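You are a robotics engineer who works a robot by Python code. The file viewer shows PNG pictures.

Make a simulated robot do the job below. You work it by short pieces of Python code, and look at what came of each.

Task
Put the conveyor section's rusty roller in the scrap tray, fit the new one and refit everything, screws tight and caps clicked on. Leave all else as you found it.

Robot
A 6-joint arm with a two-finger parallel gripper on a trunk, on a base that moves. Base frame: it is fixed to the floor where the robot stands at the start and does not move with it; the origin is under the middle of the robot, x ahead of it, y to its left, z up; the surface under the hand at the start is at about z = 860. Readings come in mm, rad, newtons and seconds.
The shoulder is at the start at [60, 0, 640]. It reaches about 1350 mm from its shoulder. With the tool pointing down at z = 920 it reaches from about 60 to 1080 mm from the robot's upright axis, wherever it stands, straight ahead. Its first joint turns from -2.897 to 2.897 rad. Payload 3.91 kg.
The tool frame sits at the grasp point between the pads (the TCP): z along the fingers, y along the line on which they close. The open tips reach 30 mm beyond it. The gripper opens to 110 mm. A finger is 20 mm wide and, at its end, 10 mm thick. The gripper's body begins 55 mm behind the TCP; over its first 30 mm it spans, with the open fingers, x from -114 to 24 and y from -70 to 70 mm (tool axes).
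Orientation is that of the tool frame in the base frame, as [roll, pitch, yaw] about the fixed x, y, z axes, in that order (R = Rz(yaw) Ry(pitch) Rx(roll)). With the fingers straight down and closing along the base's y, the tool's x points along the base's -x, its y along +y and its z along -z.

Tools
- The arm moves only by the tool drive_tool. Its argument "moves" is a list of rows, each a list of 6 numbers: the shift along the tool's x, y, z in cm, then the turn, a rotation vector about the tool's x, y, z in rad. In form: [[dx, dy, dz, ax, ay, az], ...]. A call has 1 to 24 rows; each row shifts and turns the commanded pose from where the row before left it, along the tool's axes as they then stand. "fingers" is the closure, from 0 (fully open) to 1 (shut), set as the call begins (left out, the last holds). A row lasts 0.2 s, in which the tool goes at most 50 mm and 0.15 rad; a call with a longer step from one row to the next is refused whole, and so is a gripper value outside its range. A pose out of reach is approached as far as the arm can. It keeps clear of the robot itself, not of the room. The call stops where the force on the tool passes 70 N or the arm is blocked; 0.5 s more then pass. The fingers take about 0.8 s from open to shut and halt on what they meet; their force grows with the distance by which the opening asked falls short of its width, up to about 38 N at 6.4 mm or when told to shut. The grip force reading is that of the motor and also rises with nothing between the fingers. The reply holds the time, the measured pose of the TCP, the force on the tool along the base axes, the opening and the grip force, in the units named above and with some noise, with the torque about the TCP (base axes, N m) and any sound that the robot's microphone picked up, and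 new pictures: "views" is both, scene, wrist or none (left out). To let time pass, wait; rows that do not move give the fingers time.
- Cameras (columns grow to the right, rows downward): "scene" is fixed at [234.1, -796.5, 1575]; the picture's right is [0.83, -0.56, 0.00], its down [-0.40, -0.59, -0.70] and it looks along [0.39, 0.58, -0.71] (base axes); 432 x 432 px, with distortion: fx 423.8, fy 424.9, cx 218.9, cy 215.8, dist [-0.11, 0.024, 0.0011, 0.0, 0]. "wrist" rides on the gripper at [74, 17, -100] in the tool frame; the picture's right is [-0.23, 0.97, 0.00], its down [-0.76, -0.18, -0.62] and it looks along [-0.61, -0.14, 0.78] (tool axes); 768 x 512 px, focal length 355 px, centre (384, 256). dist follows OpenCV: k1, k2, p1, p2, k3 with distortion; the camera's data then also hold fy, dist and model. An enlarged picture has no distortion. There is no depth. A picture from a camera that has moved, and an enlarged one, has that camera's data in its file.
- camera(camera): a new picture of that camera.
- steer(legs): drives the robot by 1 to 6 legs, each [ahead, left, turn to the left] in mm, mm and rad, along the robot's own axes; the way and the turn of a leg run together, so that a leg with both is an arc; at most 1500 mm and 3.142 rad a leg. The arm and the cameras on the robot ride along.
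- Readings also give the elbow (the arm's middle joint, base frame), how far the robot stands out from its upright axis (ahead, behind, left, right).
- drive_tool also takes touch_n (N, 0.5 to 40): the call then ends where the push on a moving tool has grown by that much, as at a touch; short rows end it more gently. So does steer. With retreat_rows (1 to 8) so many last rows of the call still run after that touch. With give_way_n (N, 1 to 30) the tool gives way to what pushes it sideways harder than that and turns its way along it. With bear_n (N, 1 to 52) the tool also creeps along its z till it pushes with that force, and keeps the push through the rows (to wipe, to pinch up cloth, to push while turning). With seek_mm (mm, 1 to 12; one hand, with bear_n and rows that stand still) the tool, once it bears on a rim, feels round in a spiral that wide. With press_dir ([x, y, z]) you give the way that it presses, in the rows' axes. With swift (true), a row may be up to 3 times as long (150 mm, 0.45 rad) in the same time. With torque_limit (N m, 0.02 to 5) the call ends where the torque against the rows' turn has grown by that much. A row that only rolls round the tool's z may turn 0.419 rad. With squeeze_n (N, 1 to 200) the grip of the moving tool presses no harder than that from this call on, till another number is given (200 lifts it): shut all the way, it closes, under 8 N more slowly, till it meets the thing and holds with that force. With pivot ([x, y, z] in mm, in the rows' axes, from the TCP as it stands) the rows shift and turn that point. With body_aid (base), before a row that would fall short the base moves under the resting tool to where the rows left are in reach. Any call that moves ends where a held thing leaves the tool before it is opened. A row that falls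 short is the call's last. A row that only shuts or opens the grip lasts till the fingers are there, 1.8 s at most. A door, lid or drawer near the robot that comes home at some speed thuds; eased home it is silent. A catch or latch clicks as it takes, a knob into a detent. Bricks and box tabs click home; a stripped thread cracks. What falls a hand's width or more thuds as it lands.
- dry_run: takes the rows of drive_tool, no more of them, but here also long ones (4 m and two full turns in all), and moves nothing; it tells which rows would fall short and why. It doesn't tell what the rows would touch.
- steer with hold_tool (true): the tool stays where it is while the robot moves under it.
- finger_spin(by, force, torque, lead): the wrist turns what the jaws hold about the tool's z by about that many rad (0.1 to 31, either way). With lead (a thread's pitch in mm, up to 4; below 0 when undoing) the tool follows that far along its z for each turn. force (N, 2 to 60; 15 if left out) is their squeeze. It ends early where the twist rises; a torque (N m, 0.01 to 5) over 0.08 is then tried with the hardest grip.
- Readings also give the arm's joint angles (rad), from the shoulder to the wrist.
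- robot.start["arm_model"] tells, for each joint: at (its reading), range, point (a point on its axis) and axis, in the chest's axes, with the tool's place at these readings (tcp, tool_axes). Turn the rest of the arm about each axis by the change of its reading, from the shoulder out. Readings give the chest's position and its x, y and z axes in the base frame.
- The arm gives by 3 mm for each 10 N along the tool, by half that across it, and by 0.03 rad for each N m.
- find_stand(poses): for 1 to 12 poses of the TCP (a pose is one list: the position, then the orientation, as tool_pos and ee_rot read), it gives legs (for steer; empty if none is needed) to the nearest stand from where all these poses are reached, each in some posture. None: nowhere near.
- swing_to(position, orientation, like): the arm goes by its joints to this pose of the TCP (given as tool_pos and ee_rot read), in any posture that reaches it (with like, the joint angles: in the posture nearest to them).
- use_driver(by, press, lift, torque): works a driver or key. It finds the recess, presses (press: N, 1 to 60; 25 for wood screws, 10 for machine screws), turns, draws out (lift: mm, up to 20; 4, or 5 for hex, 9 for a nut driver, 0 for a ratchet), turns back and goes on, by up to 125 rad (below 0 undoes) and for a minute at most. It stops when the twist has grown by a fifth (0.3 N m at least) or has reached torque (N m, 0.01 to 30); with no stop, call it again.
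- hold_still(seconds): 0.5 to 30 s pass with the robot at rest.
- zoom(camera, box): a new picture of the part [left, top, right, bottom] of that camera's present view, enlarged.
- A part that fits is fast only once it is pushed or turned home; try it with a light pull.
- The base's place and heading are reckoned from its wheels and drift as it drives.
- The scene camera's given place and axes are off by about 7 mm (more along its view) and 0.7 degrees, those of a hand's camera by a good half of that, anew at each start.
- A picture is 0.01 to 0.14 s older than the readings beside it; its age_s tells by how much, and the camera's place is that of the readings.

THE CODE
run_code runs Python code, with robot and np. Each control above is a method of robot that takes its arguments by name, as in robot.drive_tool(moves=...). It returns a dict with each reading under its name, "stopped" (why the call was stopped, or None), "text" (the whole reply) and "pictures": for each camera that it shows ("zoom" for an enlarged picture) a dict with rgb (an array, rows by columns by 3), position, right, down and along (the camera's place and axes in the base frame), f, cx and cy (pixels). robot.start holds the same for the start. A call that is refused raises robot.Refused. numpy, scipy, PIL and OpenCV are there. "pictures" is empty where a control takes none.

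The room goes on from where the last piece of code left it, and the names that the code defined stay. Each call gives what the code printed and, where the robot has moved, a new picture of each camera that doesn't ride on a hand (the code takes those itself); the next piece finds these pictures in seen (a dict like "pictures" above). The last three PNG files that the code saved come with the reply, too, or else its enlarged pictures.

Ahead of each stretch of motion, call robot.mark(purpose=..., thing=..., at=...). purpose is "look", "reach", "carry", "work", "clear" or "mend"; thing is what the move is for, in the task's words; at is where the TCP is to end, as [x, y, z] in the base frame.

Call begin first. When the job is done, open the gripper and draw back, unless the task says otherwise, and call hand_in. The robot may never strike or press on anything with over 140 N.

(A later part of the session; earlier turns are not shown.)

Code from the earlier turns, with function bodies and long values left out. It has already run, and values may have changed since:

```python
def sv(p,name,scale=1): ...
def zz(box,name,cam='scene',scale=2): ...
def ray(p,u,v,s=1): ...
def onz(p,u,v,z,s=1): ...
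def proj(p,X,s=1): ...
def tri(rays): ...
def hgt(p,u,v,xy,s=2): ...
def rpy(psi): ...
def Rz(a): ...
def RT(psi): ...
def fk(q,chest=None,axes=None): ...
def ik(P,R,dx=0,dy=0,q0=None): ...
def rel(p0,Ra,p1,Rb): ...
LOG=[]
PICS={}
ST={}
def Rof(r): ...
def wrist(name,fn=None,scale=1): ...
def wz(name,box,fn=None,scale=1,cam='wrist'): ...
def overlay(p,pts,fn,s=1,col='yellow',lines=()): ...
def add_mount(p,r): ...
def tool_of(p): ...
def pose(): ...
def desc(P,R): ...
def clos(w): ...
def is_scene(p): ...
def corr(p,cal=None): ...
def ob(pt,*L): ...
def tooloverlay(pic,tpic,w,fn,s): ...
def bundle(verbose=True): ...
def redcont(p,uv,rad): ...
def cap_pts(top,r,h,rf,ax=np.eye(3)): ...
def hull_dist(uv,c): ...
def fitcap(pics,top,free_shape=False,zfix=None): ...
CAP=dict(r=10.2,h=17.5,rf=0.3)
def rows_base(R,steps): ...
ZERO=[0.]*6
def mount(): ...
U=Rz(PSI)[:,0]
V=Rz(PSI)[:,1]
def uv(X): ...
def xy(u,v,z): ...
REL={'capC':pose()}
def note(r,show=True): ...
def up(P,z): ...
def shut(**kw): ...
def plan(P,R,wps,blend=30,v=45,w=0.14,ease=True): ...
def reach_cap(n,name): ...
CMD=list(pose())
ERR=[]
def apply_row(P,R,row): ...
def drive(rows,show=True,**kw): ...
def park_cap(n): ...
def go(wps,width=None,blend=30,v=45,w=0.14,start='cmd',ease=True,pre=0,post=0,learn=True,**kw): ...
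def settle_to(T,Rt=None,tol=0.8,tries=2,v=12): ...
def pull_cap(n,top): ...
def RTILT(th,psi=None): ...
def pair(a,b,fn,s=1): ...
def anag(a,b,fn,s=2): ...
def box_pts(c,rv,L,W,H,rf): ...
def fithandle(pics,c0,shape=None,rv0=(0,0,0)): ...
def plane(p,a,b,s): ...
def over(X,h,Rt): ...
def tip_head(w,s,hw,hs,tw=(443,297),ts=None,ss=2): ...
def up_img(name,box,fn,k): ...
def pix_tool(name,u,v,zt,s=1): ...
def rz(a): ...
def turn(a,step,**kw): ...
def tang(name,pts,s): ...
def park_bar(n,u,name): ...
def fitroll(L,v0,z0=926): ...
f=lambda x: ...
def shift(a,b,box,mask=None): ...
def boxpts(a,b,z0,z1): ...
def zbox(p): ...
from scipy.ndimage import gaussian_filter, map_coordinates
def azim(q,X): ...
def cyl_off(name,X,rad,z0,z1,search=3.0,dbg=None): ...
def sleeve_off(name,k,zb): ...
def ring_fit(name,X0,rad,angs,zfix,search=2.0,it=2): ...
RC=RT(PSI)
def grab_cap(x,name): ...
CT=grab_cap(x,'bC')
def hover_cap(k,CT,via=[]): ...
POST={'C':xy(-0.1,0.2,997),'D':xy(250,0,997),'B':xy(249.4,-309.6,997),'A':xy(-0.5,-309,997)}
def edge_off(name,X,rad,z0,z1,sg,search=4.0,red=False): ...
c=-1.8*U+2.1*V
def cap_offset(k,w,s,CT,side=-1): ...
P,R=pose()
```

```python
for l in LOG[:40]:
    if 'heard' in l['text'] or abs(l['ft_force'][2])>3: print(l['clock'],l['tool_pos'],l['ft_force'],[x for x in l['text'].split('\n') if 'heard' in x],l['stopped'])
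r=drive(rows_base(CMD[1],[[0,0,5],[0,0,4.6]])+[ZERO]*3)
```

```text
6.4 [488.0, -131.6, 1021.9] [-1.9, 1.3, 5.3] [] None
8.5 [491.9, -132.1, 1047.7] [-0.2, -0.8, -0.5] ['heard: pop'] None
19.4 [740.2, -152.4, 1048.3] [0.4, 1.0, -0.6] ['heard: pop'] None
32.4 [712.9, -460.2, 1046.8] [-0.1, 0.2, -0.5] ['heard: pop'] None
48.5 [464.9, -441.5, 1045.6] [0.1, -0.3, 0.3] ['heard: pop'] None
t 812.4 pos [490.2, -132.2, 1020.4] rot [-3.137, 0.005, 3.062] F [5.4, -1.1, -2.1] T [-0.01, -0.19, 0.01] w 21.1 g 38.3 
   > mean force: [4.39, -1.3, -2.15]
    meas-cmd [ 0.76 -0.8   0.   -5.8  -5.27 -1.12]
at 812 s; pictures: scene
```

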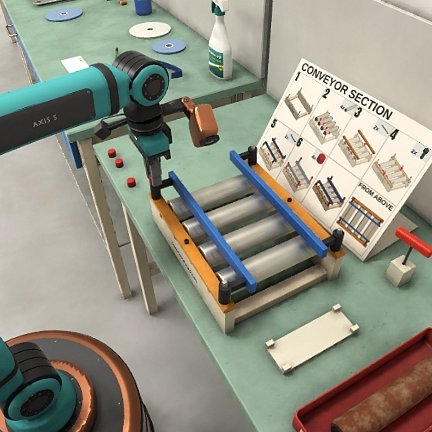

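```python
def fetch_cap(key,k,via):
    P,R=pose()
    robot.mark(purpose='clear',thing='fitted red cap',at=up(P,1052).tolist())
    drive([ZERO],fingers=clos(46))
    CMD[0],CMD[1]=pose()
    cp=up(REL[key][0],893.5)
    robot.mark(purpose='reach',thing='red cap for post '+k,at=cp.tolist())
    r=go([(up(P,1056),RC,25)]+via+[(up(cp,975),RC),(up(cp,922),RC)],blend=22)
    wz('a'+k,[300,110,492,238],'b.png',1)
    x=fitcap(['a'+k],up(cp,876.5),zfix=876.5); P,R=pose(); print('cap - TCP',uv(x)-uv(P),'cap',uv(x))
    return x
CAP.update(r=10.9,rf=2.0)
print(uv(fitcap(['aC'],up(REL['capC'][0],876.5),zfix=876.5)))
x=fetch_cap('capD','D',[(xy(-4,70,1054),RC),(xy(-9,160,1020),RC)])
wz('endC',[135,150,207,222],None,cam='scene'); anag('ZC','endC','c.png',1.5)
```

```text
['aC'] [486.66 -22.6  876.5 ] med res 0.098
[-11.74 109.82 876.5 ]
t 814.0 pos [490.5, -132.3, 1020.4] rot [-3.137, 0.003, 3.062] F [-0.7, 0.5, -1.3] T [0.03, -0.01, 0.0] w 46.0 g 0.0 
   > mean force: [0.89, 0.14, -0.14]
    meas-cmd [ 1.09 -0.9   0.06 -5.87 -4.57 -1.02]
t 816.5 pos [494.8, 33.1, 922.0] rot [3.14, -0.007, 3.064] F [-0.2, -0.3, 0.5] T [-0.01, 0.0, 0.02] w 46.0 g 0.1 
    meas-cmd [ 1.31  2.95 -0.5   4.29  6.97 -1.25]
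  rows 10 P [494.82, 33.94, 921.5] psi -0.0792 zaxis [-0.007, 0.0043, -1.0] uv [ -8.   166.82 921.5 ]
['aD'] [491.57  32.34 876.5 ] med res 0.152
cap - TCP [ -3.12  -1.85 -45.  ] cap [-11.12 164.97 876.5 ]
at 817 s; pictures: scene, b.png, c.png
```

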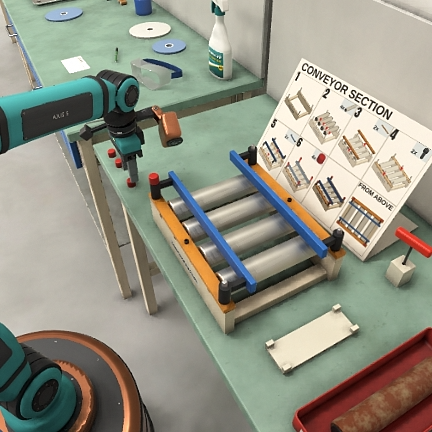

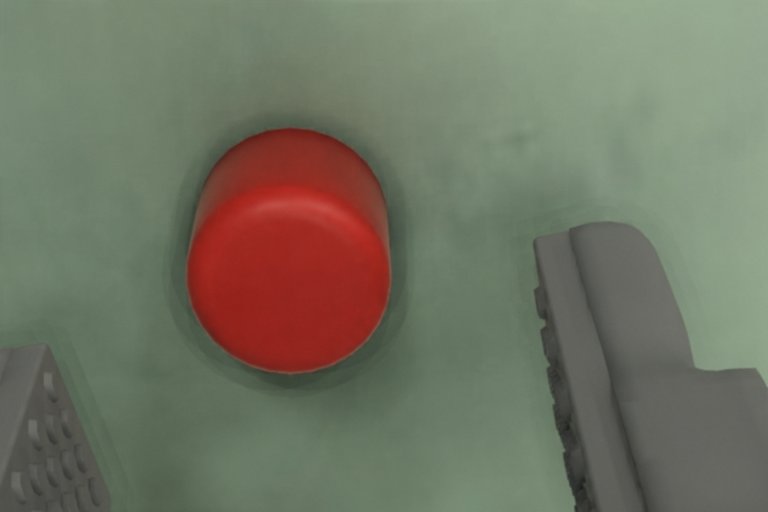

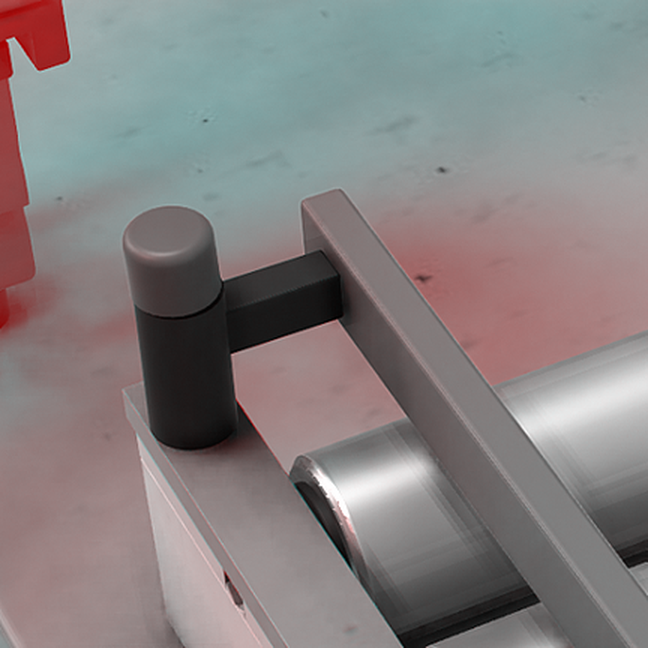

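```python
CT=grab_cap(x,'bD')
if 20<ST['r']['gripper_width']<22.5:
    r=hover_cap('D',CT)
    wz('hcD',[300,110,492,238],'a.png',1.5)
    wz('hcDs',[222,110,282,170],'b.png',2,cam='scene')
    o=cap_offset('D','hcD','hcDs',CT)
```

```text
t 817.6 pos [489.9, 29.4, 894.6] rot [3.138, -0.007, 3.064] F [0.1, -0.2, 0.0] T [0.07, -0.01, -0.01] w 46.0 g 0.0 
    meas-cmd [ 0.02 -1.64  0.94  3.13  5.5  -0.79]
t 818.3 pos [489.0, 28.4, 896.1] rot [3.14, -0.007, 3.064] F [0.2, -1.0, 0.0] T [-0.01, 0.01, 0.0] w 21.1 g 38.0 
   > mean force: [-0.12, -0.06, 0.71]
    meas-cmd [-1.09 -1.53  1.15  2.7   5.5  -1.46]
P [490.28, 29.21, 895.77] psi -0.0796 zaxis [-0.0063, 0.0032, -1.0] [-12.16 161.75 895.77] w 21.1
['bD'] [491.81  29.28 876.5 ] med res 0.243
cap top in tool [-1.65  0.14 19.26]
t 821.7 pos [737.1, -152.3, 1038.0] rot [3.14, -0.004, 3.063] F [0.2, -0.4, 1.3] T [-0.03, 0.0, 0.02] w 21.1 g 37.6 
    meas-cmd [ 0.45  0.59 -0.72  3.63  5.23  0.43]
  rows 15 P [737.84, -151.91, 1038.04] psi -0.0776 zaxis [-0.0052, 0.0036, -1.0] uv [ 248.76    0.48 1038.04]
sleeve foot [250.42  -0.31 943.  ] upper edges 0.45 0.65 cap foot [ 250.15    0.41 1001.27] in tool [-1.6  -0.19 36.76] [0.15 0.05] cap-sleeve uv [-0.11  1.25] lateral -1.16
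scene: cap edge -1.5 sleeve edge -1.05 cap - sleeve -0.45 along [ 0.83 -0.56]
offset uv [0.19 1.15]
at 822 s; pictures: scene, a.png, b.png
```

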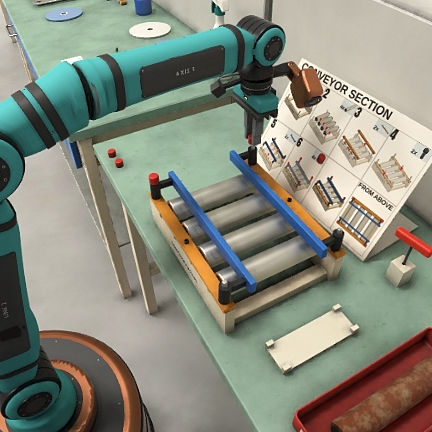

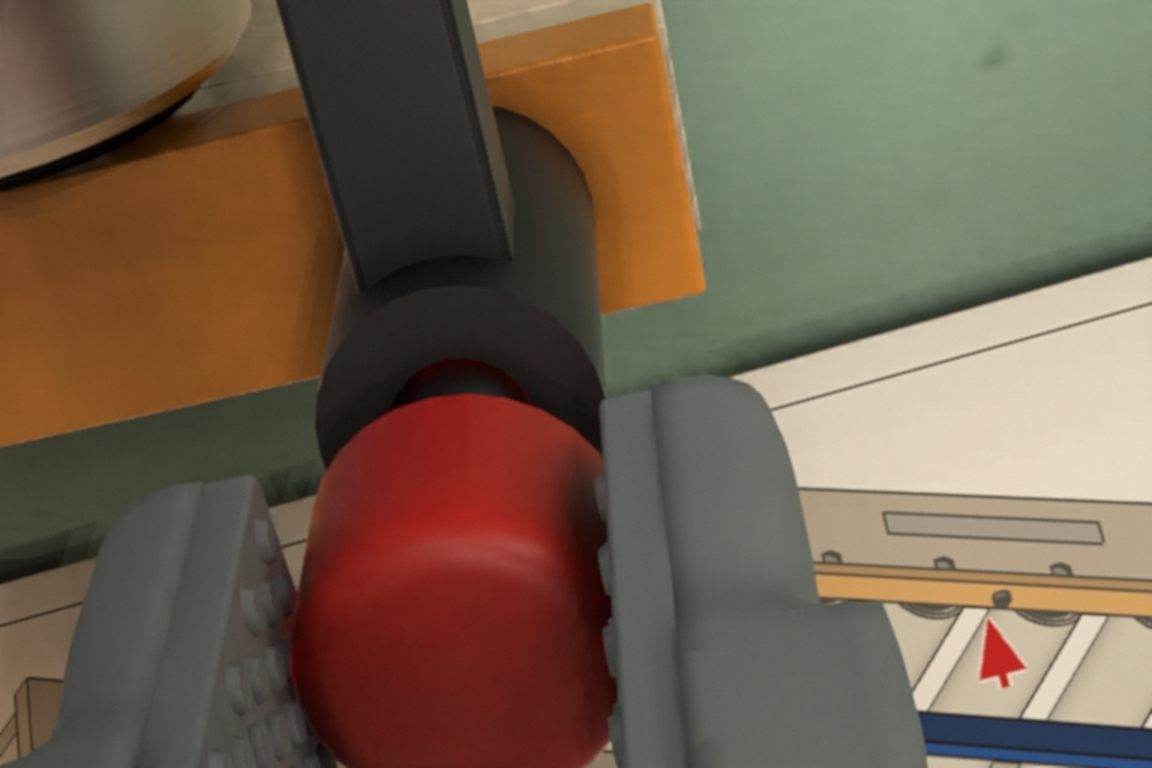

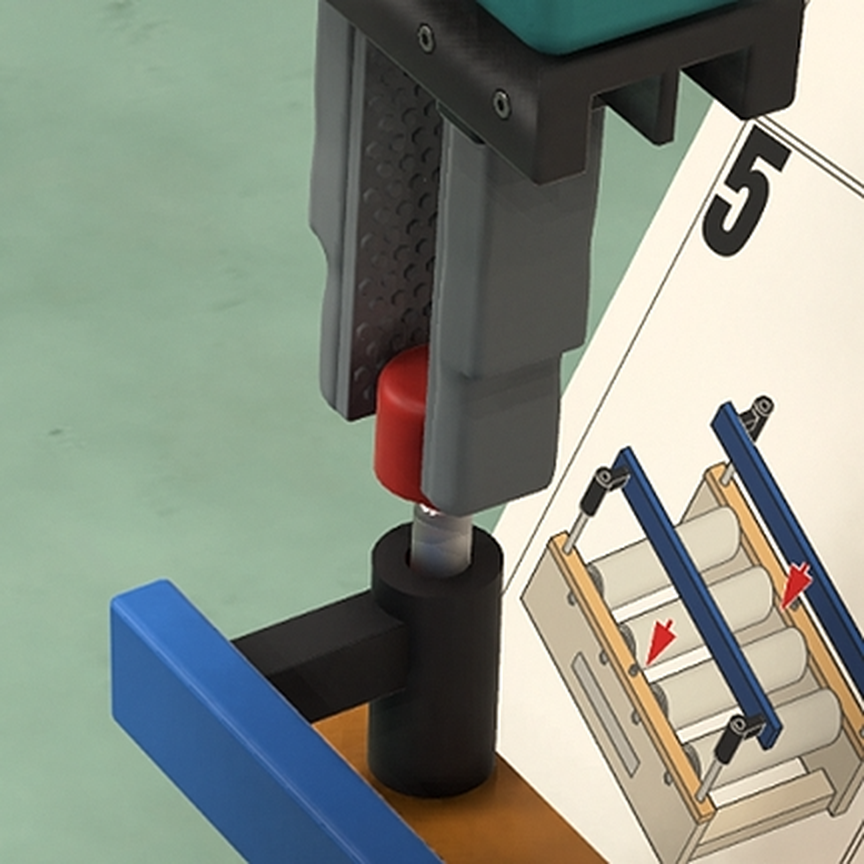

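```python
def press_cap(k,c,CT):
    P,R=pose(); need=P[2]-(1002.3+CT[2])+8.0
    robot.mark(purpose='work',thing='press red cap home on post '+k,at=up(P+c,1002.3+CT[2]).tolist())
    r=drive(rows_base(CMD[1],[np.array(c)+[0,0,-1.5],[0,0,-2.5]]+[[0,0,-(need-4)/8]]*8),touch_n=24)
    P,R=pose(); print(desc(P,R),uv(P)); return r
r=press_cap('D',0.2*U-1.0*V,CT)
wz('pcD',[300,130,492,258],'a.png',1)
wz('pcDs',[222,130,302,210],None,cam='scene'); anag('ZD','pcDs','b.png',2)
```

```text
t 823.9 pos [735.6, -152.8, 1021.8] rot [3.135, 0.005, 3.065] F [9.7, 2.0, 20.3] T [0.0, -0.25, 0.0] w 21.1 g 37.3 
   > heard: snap
    meas-cmd [ 0.09  2.29  7.93  6.02 -7.54  0.57]
P [737.75, -151.01, 1021.96] psi -0.0774 zaxis [0.0069, 0.0065, -1.0] [ 248.6     1.36 1021.96]
at 824 s; pictures: scene, a.png, b.png
```

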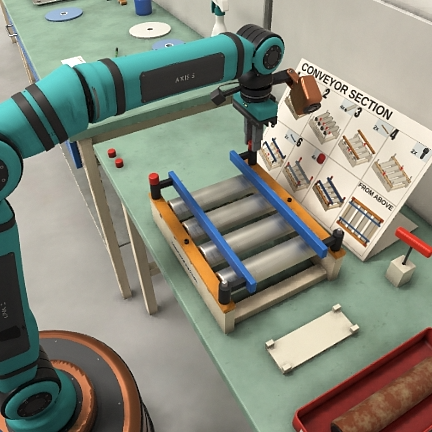

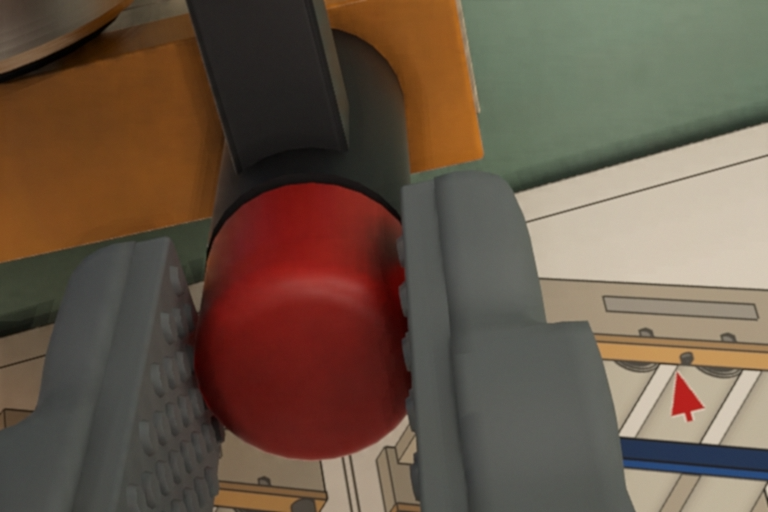

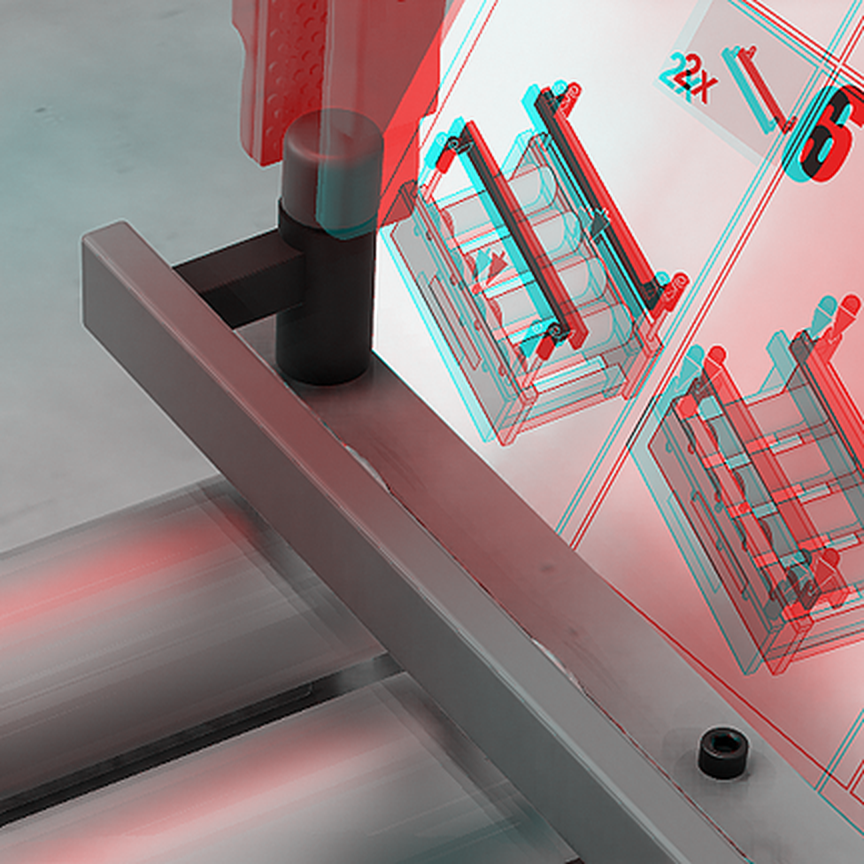

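```python
def pull_check(extra=0.6):
    dz=ERR[-1][2]+extra
    r=drive(rows_base(CMD[1],[[0,0,dz/2],[0,0,dz/2]])+[ZERO]*3)
    return 'pop' not in r['text']
ok=pull_check()
if ok:
    x=fetch_cap('capB','B',[(xy(215,35,1058),RC),(xy(10,240,1020),RC)])
    wz('endD',[222,130,302,210],None,cam='scene'); anag('ZD','endD','c.png',1.5)
```

```text
t 825.0 pos [735.8, -152.7, 1021.8] rot [3.14, -0.001, 3.062] F [3.4, 3.5, -1.3] T [-0.09, -0.12, -0.04] w 21.1 g 38.2 
   > mean force: [3.56, 2.88, -0.81]
    meas-cmd [ 0.81  1.05 -0.33  0.88 -0.1  -1.19]
t 826.5 pos [735.4, -152.7, 1021.5] rot [-3.138, -0.003, 3.063] F [-1.1, -0.1, 0.1] T [0.0, -0.04, 0.0] w 46.0 g 0.1 
   > mean force: [0.46, 0.25, 0.36]
    meas-cmd [ 0.15  0.71 -1.51 -1.54  1.79  0.28]
t 829.7 pos [497.0, 125.6, 922.6] rot [3.138, 0.0, 3.064] F [0.1, 0.1, 0.1] T [0.01, 0.02, 0.01] w 46.0 g 0.1 
    meas-cmd [-0.6   0.72  2.11  6.14 -0.7   0.58]
  rows 14 P [498.23, 126.76, 924.11] psi -0.0774 zaxis [0.0007, 0.0061, -1.0] uv [-11.83 259.62 924.11]
['aB'] [500.04 126.95 876.5 ] med res 0.125
cap - TCP [  1.78   0.33 -47.61] cap [-10.05 259.96 876.5 ]
at 830 s; pictures: scene, b.png, c.png
```

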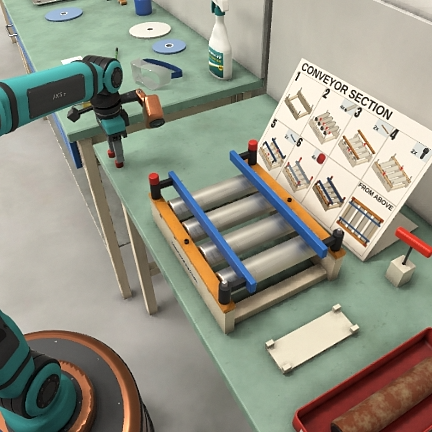

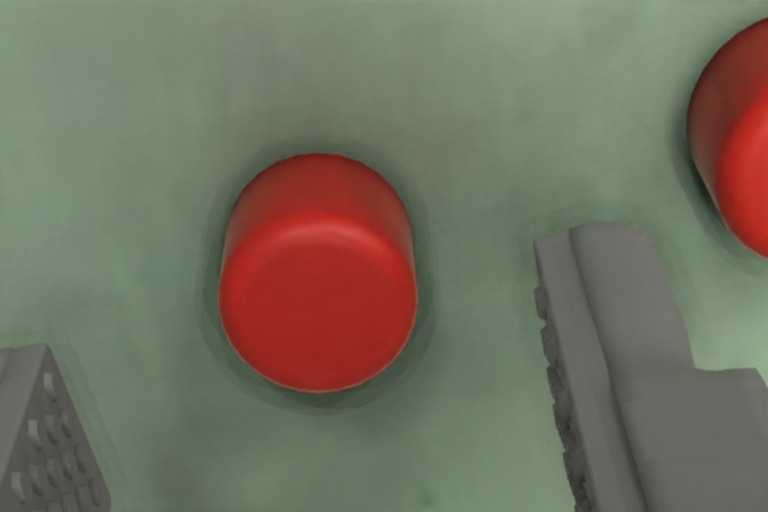

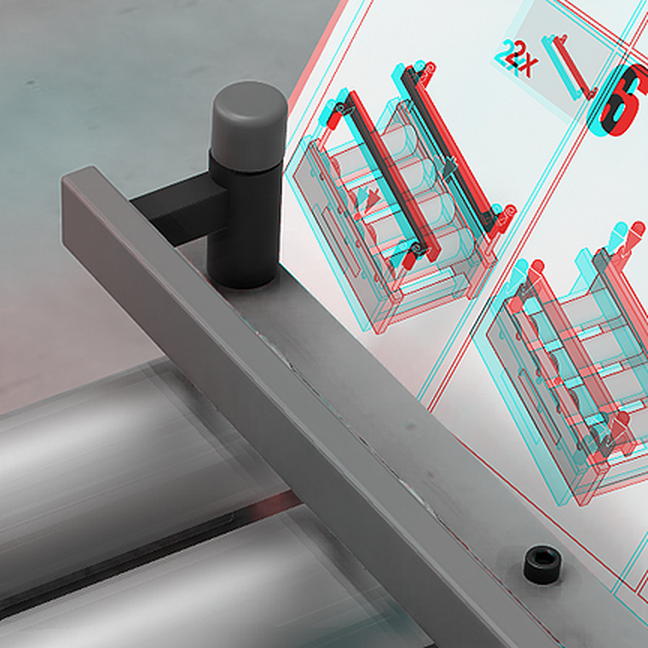

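```python
CT=grab_cap(x,'bB')
if 20<ST['r']['gripper_width']<22.5:
    r=hover_cap('B',CT)
    wz('hcB',[300,110,492,238],'a.png',1.5)
    wz('hcBs',[310,195,370,255],'b.png',2,cam='scene')
    o=cap_offset('B','hcB','hcBs',CT)
```

```text
t 830.7 pos [497.5, 126.0, 893.6] rot [3.138, 0.0, 3.064] F [0.2, -0.3, 0.6] T [0.0, -0.02, 0.0] w 46.0 g 0.0 
    meas-cmd [-1.79  0.29  1.49  4.36 -0.39 -1.06]
t 831.5 pos [498.0, 126.1, 894.0] rot [3.138, -0.002, 3.064] F [0.0, 0.3, 1.9] T [-0.01, -0.05, 0.03] w 21.1 g 37.8 
   > mean force: [-0.11, -0.07, 0.78]
    meas-cmd [-1.36  0.31  1.96  3.54  0.33 -1.04]
P [498.7, 126.76, 894.89] psi -0.0790 zaxis [-0.0002, 0.0043, -1.0] [-11.36 259.66 894.89] w 21.1
['bB'] [499.35 126.86 876.5 ] med res 0.186
cap top in tool [-0.65  0.08 18.39]
t 837.0 pos [713.6, -462.3, 1037.3] rot [3.138, -0.002, 3.064] F [0.2, 0.5, -0.9] T [-0.04, 0.02, -0.01] w 21.1 g 37.6 
    meas-cmd [-0.98 -0.96  0.5   5.37  1.31 -1.66]
  rows 22 P [712.68, -462.08, 1038.38] psi -0.0797 zaxis [-0.0013, 0.0054, -1.0] uv [ 247.85 -310.71 1038.38]
sleeve foot [ 248.94 -310.64  943.  ] upper edges -0.2 0.55 cap foot [ 248.33 -310.77 1002.5 ] in tool [-0.54 -0.25 35.89] [0.2  0.04] cap-sleeve uv [-0.57  0.03] lateral 0.12
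scene: cap edge -0.85 sleeve edge -0.95 cap - sleeve 0.1 along [ 0.62 -0.78]
offset uv [-0.12 -0.13]
at 837 s; pictures: scene, a.png, b.png
```

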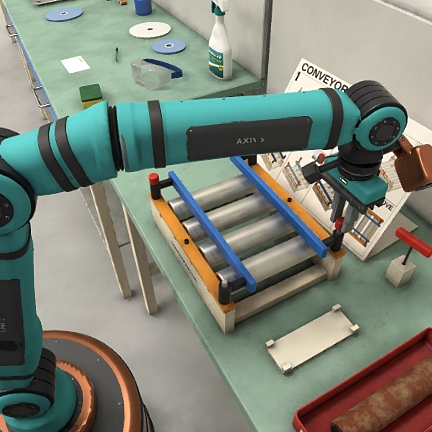

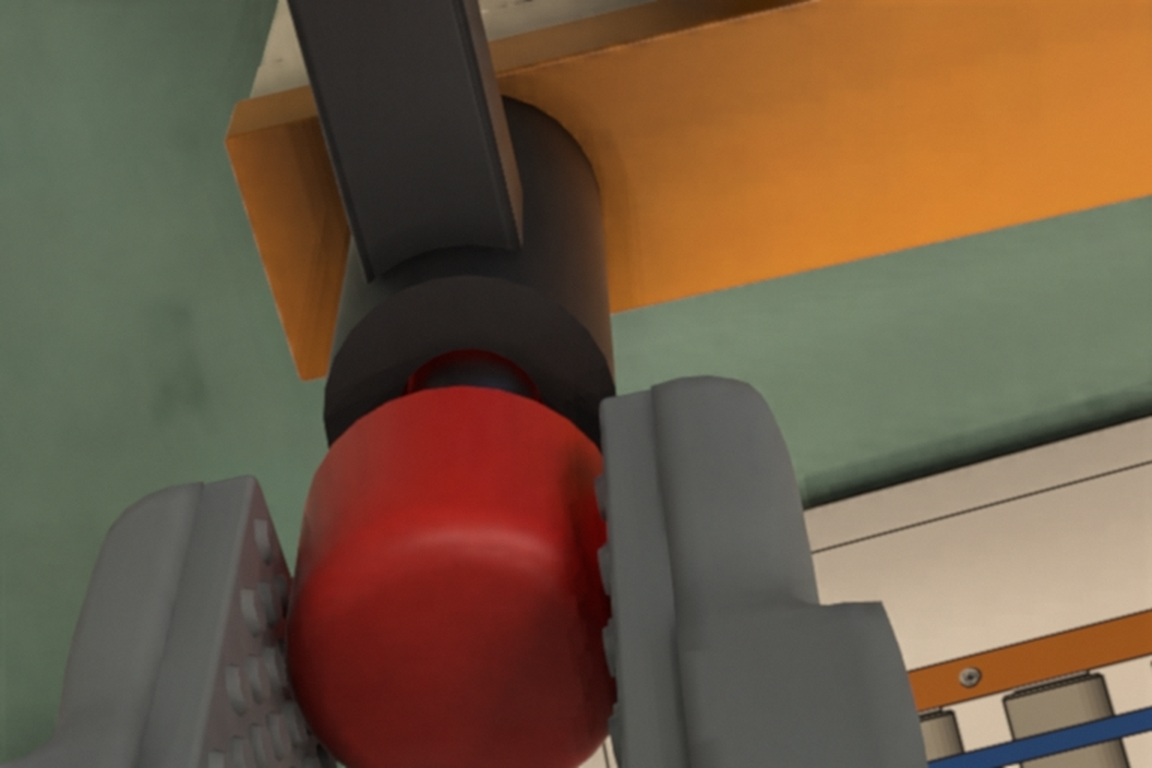

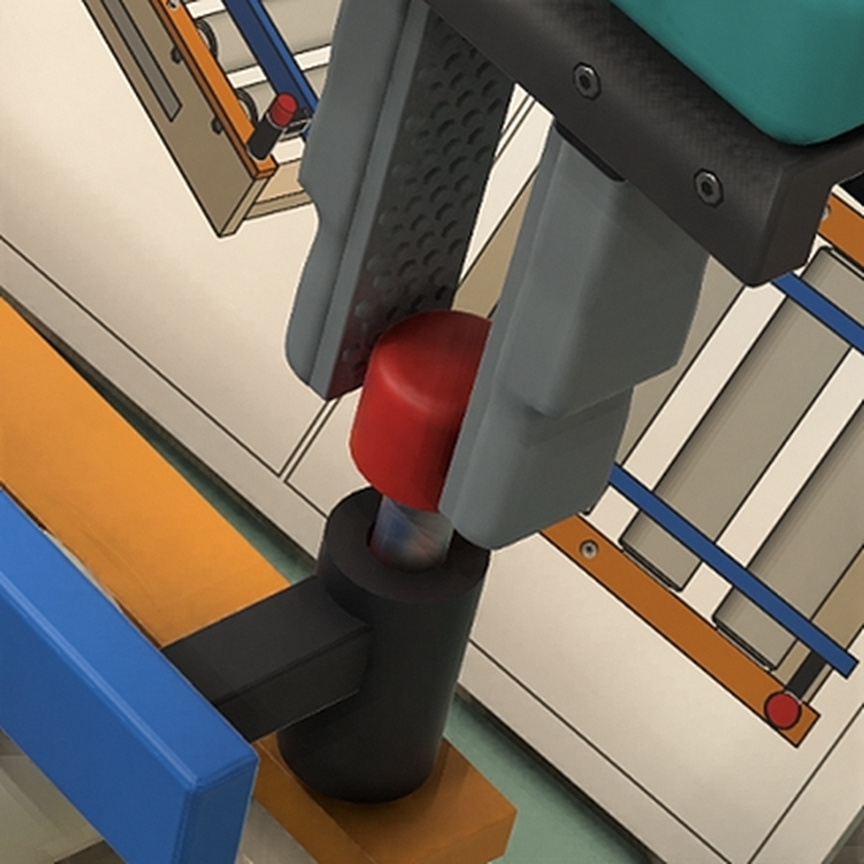

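```python
r=press_cap('B',0.5*U+0.1*V,CT)
wz('pcB',[300,130,492,258],'a.png',1)
wz('pcBs',[295,210,367,282],None,cam='scene'); anag('ZB','pcBs','b.png',1.5)
```

```text
t 839.3 pos [713.1, -461.3, 1020.6] rot [3.137, 0.007, 3.063] F [6.6, 1.6, 18.9] T [0.04, -0.12, 0.01] w 21.1 g 37.4 
   > heard: snap
    meas-cmd [-1.03  1.12  7.59  4.71 -6.66  0.08]
P [712.8, -460.27, 1019.95] psi -0.0781 zaxis [0.0065, 0.0054, -1.0] [ 247.82 -308.9  1019.95]
at 839 s; pictures: scene, a.png, b.png
```

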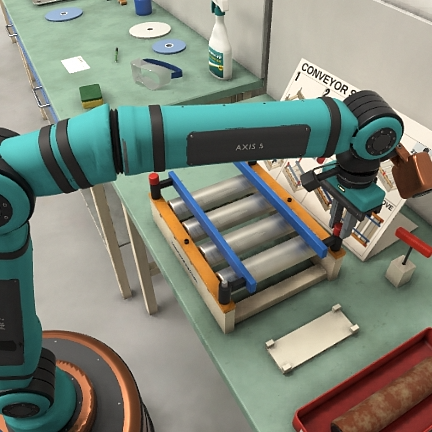

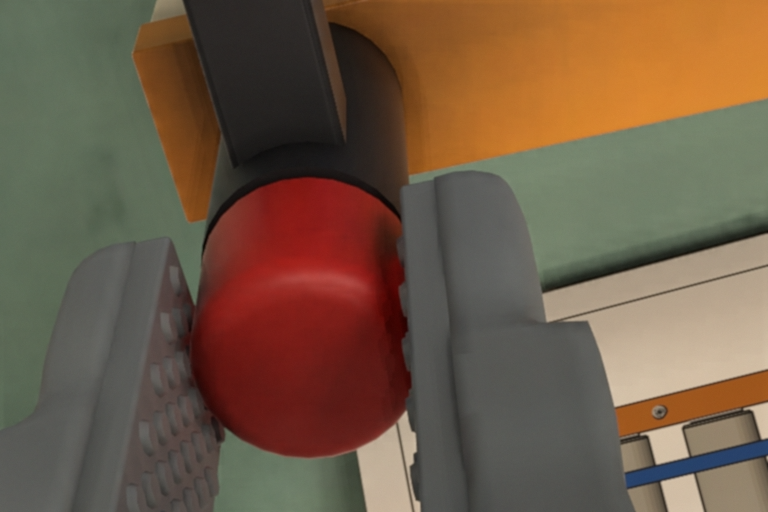

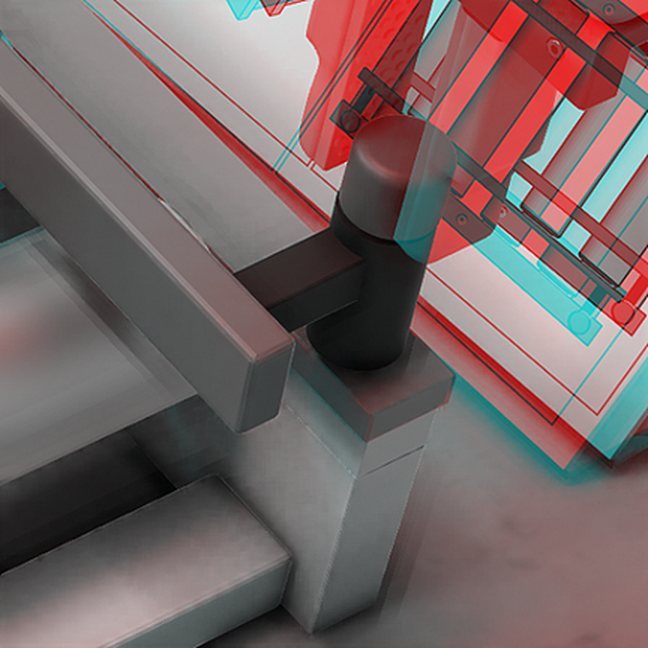

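```python
ok=pull_check(1.0)
if ok:
    x=fetch_cap('capA','A',[(xy(230,-265,1060),RC),(xy(90,60,1058),RC),(xy(-5,292,1015),RC)])
    wz('endB',[295,210,367,282],None,cam='scene'); anag('ZB','endB','c.png',1.5)
```

```text
t 840.3 pos [713.1, -461.4, 1020.6] rot [3.135, 0.007, 3.063] F [6.7, 4.0, 1.2] T [0.02, -0.1, -0.02] w 21.1 g 38.0 
   > mean force: [5.62, 4.78, 2.55]
    meas-cmd [-1.04 -0.29 -0.43  5.17 -7.71 -0.64]
t 841.8 pos [712.7, -462.3, 1019.5] rot [3.135, 0.003, 3.062] F [0.7, 0.7, 0.4] T [0.02, 0.01, 0.01] w 46.0 g 0.0 
   > mean force: [-0.37, 0.52, 0.17]
    meas-cmd [-0.77 -0.64 -0.45  5.96 -3.6  -1.18]
t 847.2 pos [497.2, 177.4, 921.3] rot [-3.141, -0.003, 3.06] F [-0.3, -0.7, 0.3] T [-0.02, 0.02, -0.01] w 46.0 g 0.0 
    meas-cmd [-1.72 -1.63  0.66  0.14  1.87 -1.61]
  rows 21 P [498.53, 178.3, 922.66] psi -0.0796 zaxis [-0.0019, 0.0001, -1.0] uv [-15.56 311.03 922.66]
['aA'] [500.49 179.83 876.5 ] med res 0.113
cap - TCP [  1.84   1.68 -46.16] cap [-13.72 312.71 876.5 ]
at 847 s; pictures: scene, b.png, c.png
```

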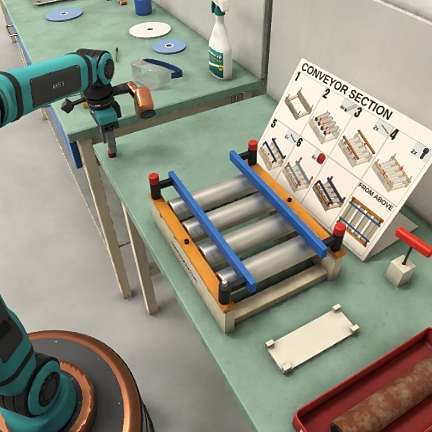

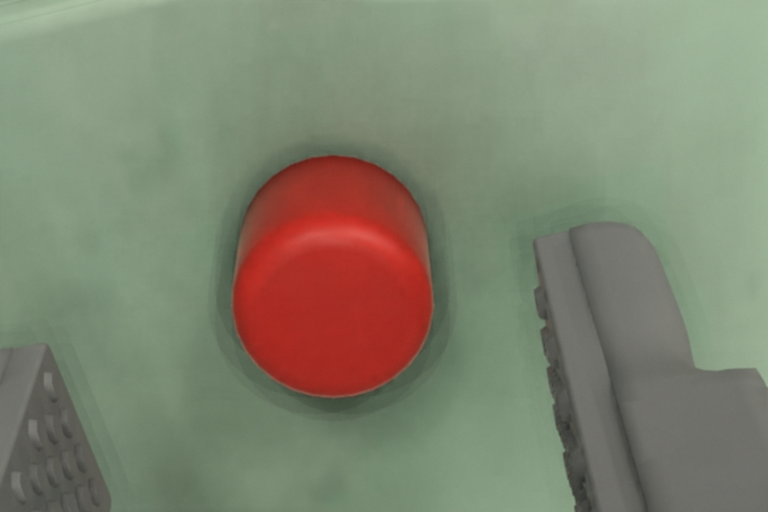

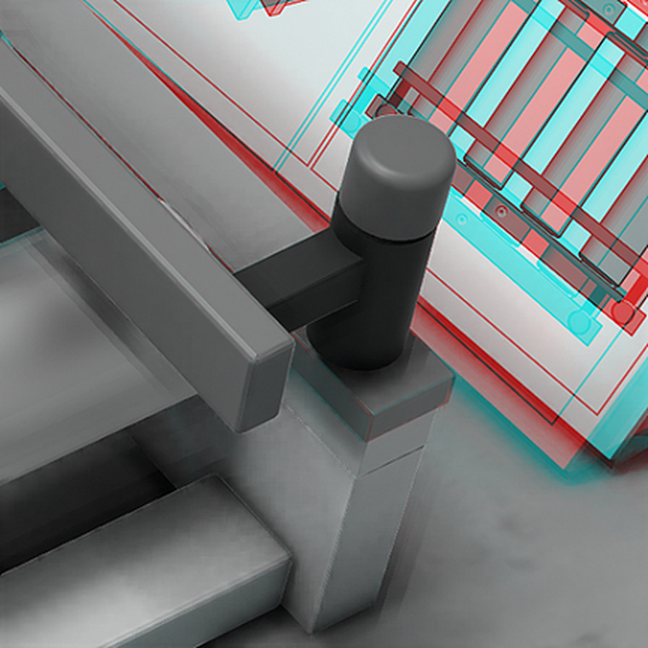

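```python
CT=grab_cap(x,'bA')
if 20<ST['r']['gripper_width']<22.5:
    r=hover_cap('A',CT)
    wz('hcA',[300,110,492,238],'a.png',1.5)
    wz('hcAs',[195,245,255,305],'b.png',2,cam='scene')
    o=cap_offset('A','hcA','hcAs',CT)
```

```text
t 848.3 pos [499.1, 180.8, 892.5] rot [-3.141, -0.003, 3.062] F [0.0, -0.6, 0.0] T [0.0, 0.01, -0.03] w 46.0 g 0.1 
    meas-cmd [-1.04 -0.55 -0.7  -1.09  3.35 -0.57]
t 849.0 pos [499.5, 180.9, 892.7] rot [-3.14, -0.003, 3.062] F [0.8, -0.8, 1.5] T [0.01, -0.04, -0.01] w 20.7 g 37.9 
   > mean force: [-0.32, 0.12, 0.8]
    meas-cmd [-0.63 -0.52 -0.45 -1.78  4.26 -0.6 ]
P [500.59, 180.07, 893.42] psi -0.0788 zaxis [-0.0045, -0.0018, -1.0] [-13.64 312.96 893.42] w 20.7
['bA'] [500.29 180.16 876.5 ] med res 0.232
cap top in tool [ 0.22  0.11 16.92]
t 854.6 pos [464.5, -439.5, 1037.7] rot [-3.141, -0.005, 3.062] F [-1.0, 0.5, 0.0] T [-0.02, 0.01, 0.01] w 20.7 g 38.0 
    meas-cmd [-0.04  2.14  1.15 -1.62  5.13 -1.94]
  rows 22 P [465.39, -439.0, 1037.57] psi -0.0799 zaxis [-0.0051, -0.0016, -1.0] uv [  -0.49 -306.97 1037.57]
sleeve foot [  -1.77 -308.5   943.  ] upper edges -0.5 -0.25 cap foot [  -0.84 -307.22 1003.15] in tool [ 0.19 -0.17 34.42] [0.05 0.05] cap-sleeve uv [0.8  0.93] lateral -1.14
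scene: cap edge -1.6 sleeve edge -0.8 cap - sleeve -0.8 along [ 0.87 -0.5 ]
offset uv [-0.07  1.25]
at 855 s; pictures: scene, a.png, b.png
```

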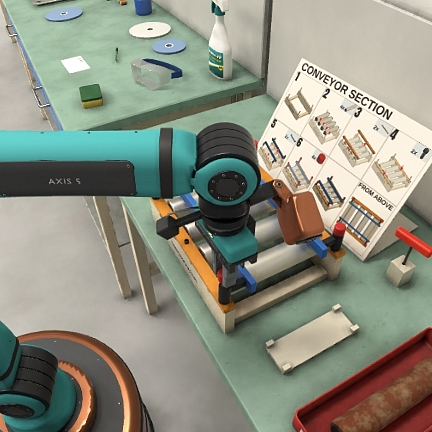

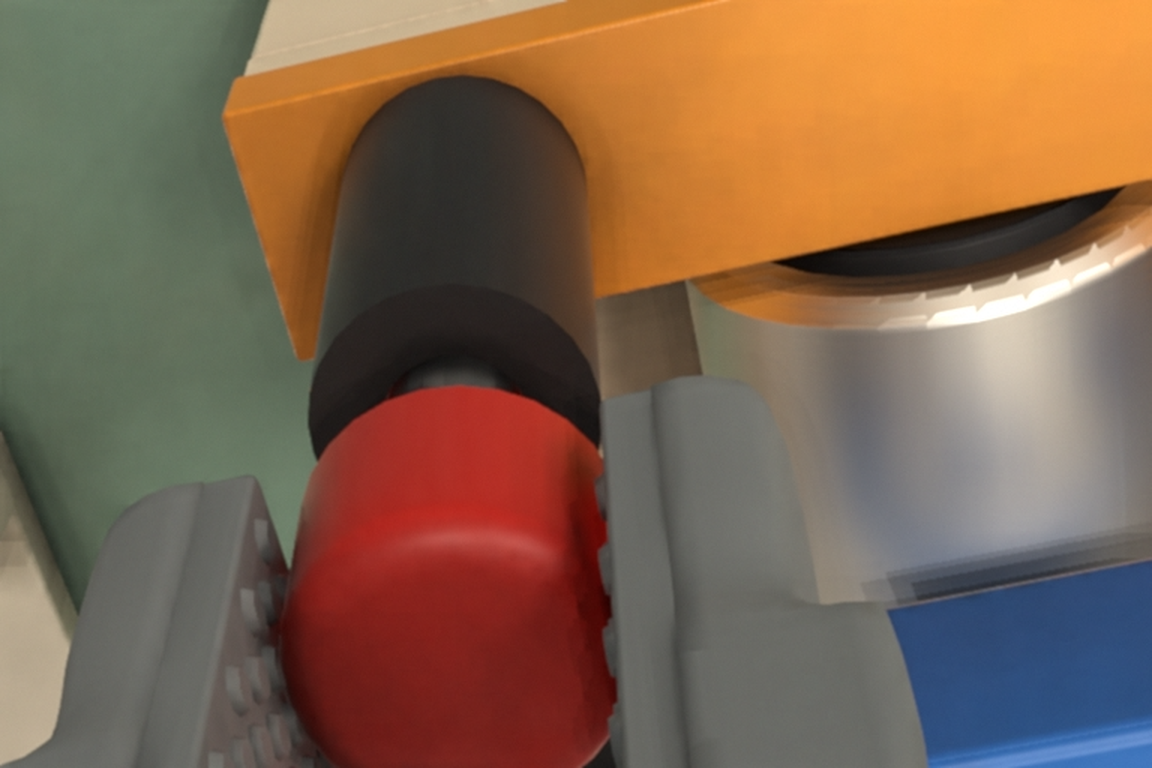

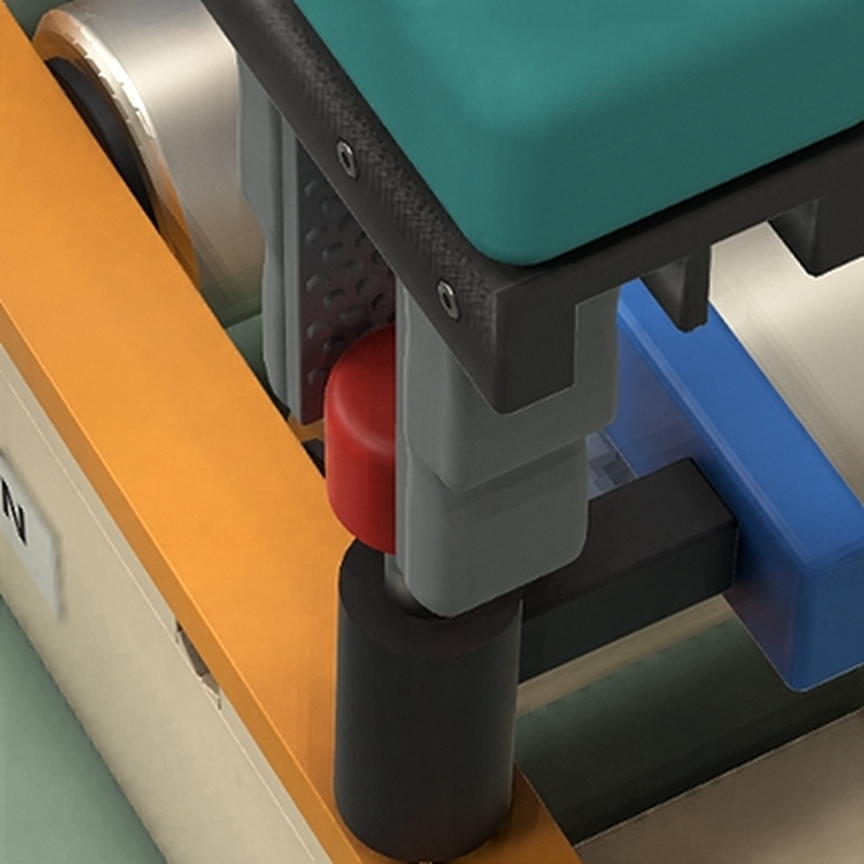

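```python
r=press_cap('A',-0.25*U-1.1*V,CT)
wz('pcA',[300,130,492,258],'a.png',1)
wz('pcAs',[195,255,267,327],None,cam='scene'); anag('ZA','pcAs','b.png',1.5)
```

```text
t 857.4 pos [465.4, -441.6, 1019.8] rot [-3.14, -0.005, 3.06] F [-0.4, 5.5, 1.4] T [-0.02, 0.06, -0.05] w 20.7 g 37.8 STOP
   > heard: snap
   > stopped in row 10: the force on the tool changed by as much as was asked; the commanded pose now lies on the row's line, as far along as the tool got
    meas-cmd [-0.8   0.98  0.   -1.37  5.93 -0.26]
P [464.28, -440.49, 1020.16] psi -0.0785 zaxis [-0.0065, -0.0016, -1.0] [  -1.48 -308.54 1020.16]
at 857 s; pictures: scene, a.png, b.png
```

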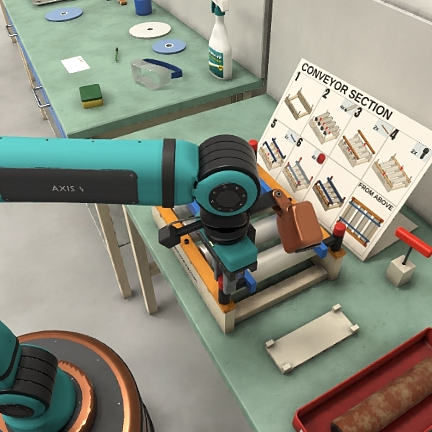

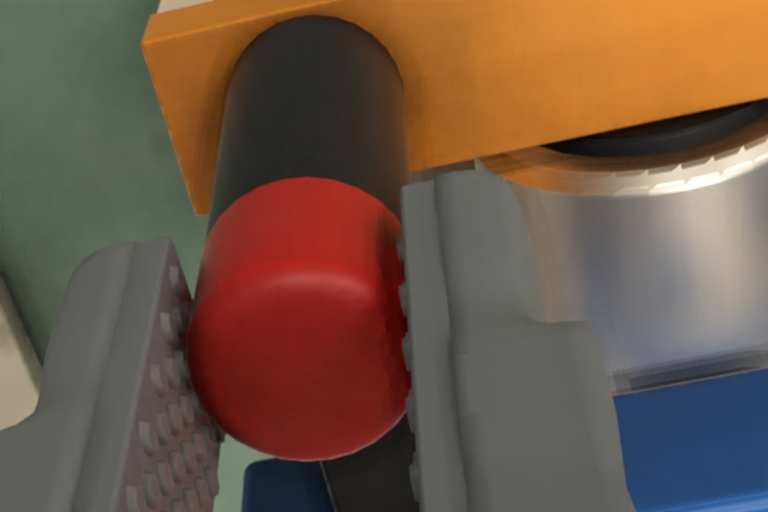

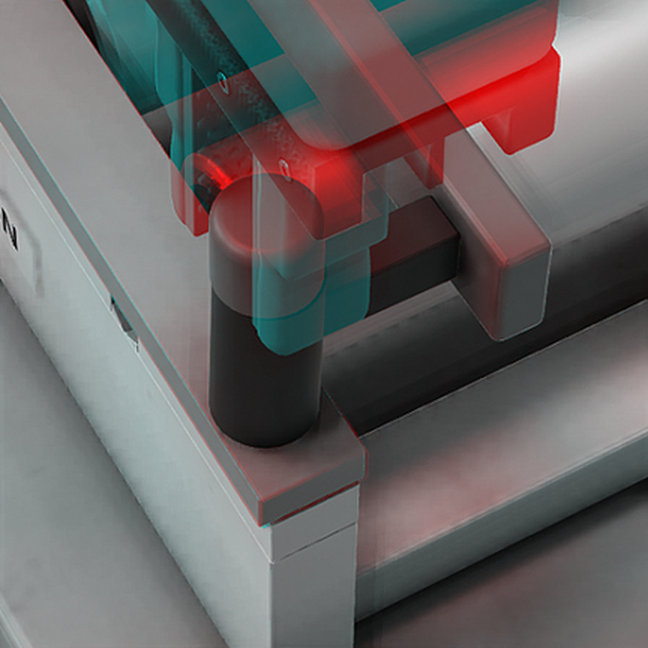

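```python
r=drive(rows_base(CMD[1],[[0,0,1.6]])+[ZERO]*3)
if 'pop' not in r['text']:
    P,R=pose(); T=xy(-120,-200,1150)
    robot.mark(purpose='clear',thing='finished conveyor section',at=T.tolist())
    drive([ZERO],fingers=clos(60))
    CMD[0],CMD[1]=pose()
    go([(up(P,1065),RC,28),(T,RC)],width=110,blend=25)
    wz('fin1',[130,120,370,360],'a.png',2.4,cam='scene')
    wz('fin2',[262,212,432,432],'b.png',2,cam='scene')
    wz('endA',[195,255,267,327],None,cam='scene'); anag('ZA','endA','c.png',1.5)
```

```text
t 858.3 pos [465.4, -441.7, 1019.8] rot [3.14, -0.005, 3.06] F [0.2, 6.4, -1.3] T [0.02, -0.04, -0.03] w 20.7 g 38.2 
   > mean force: [0.42, 6.79, -1.55]
    meas-cmd [ 0.27  0.49 -1.18  1.11  2.11 -0.74]
t 859.8 pos [463.3, -441.9, 1019.1] rot [-3.14, -0.005, 3.06] F [-0.3, 0.4, 0.3] T [0.03, 0.03, 0.03] w 60.0 g 0.0 
   > mean force: [0.21, -0.03, 0.13]
    meas-cmd [-0.19 -0.92 -2.02 -0.94  4.67 -0.91]
t 862.1 pos [355.1, -323.7, 1151.9] rot [-3.134, 0.0, 3.07] F [-0.9, -0.6, 0.5] T [0.01, -0.01, -0.01] w 110.0 g 0.0 
    meas-cmd [ 0.06 -1.    2.82 -4.34 -0.35  6.79]
  rows 8 P [354.64, -324.04, 1152.82] psi -0.0712 zaxis [0.0004, -0.0043, -1.0] uv [-119.86 -200.99 1152.82]
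at 862 s; pictures: scene, a.png, b.png, c.png
```

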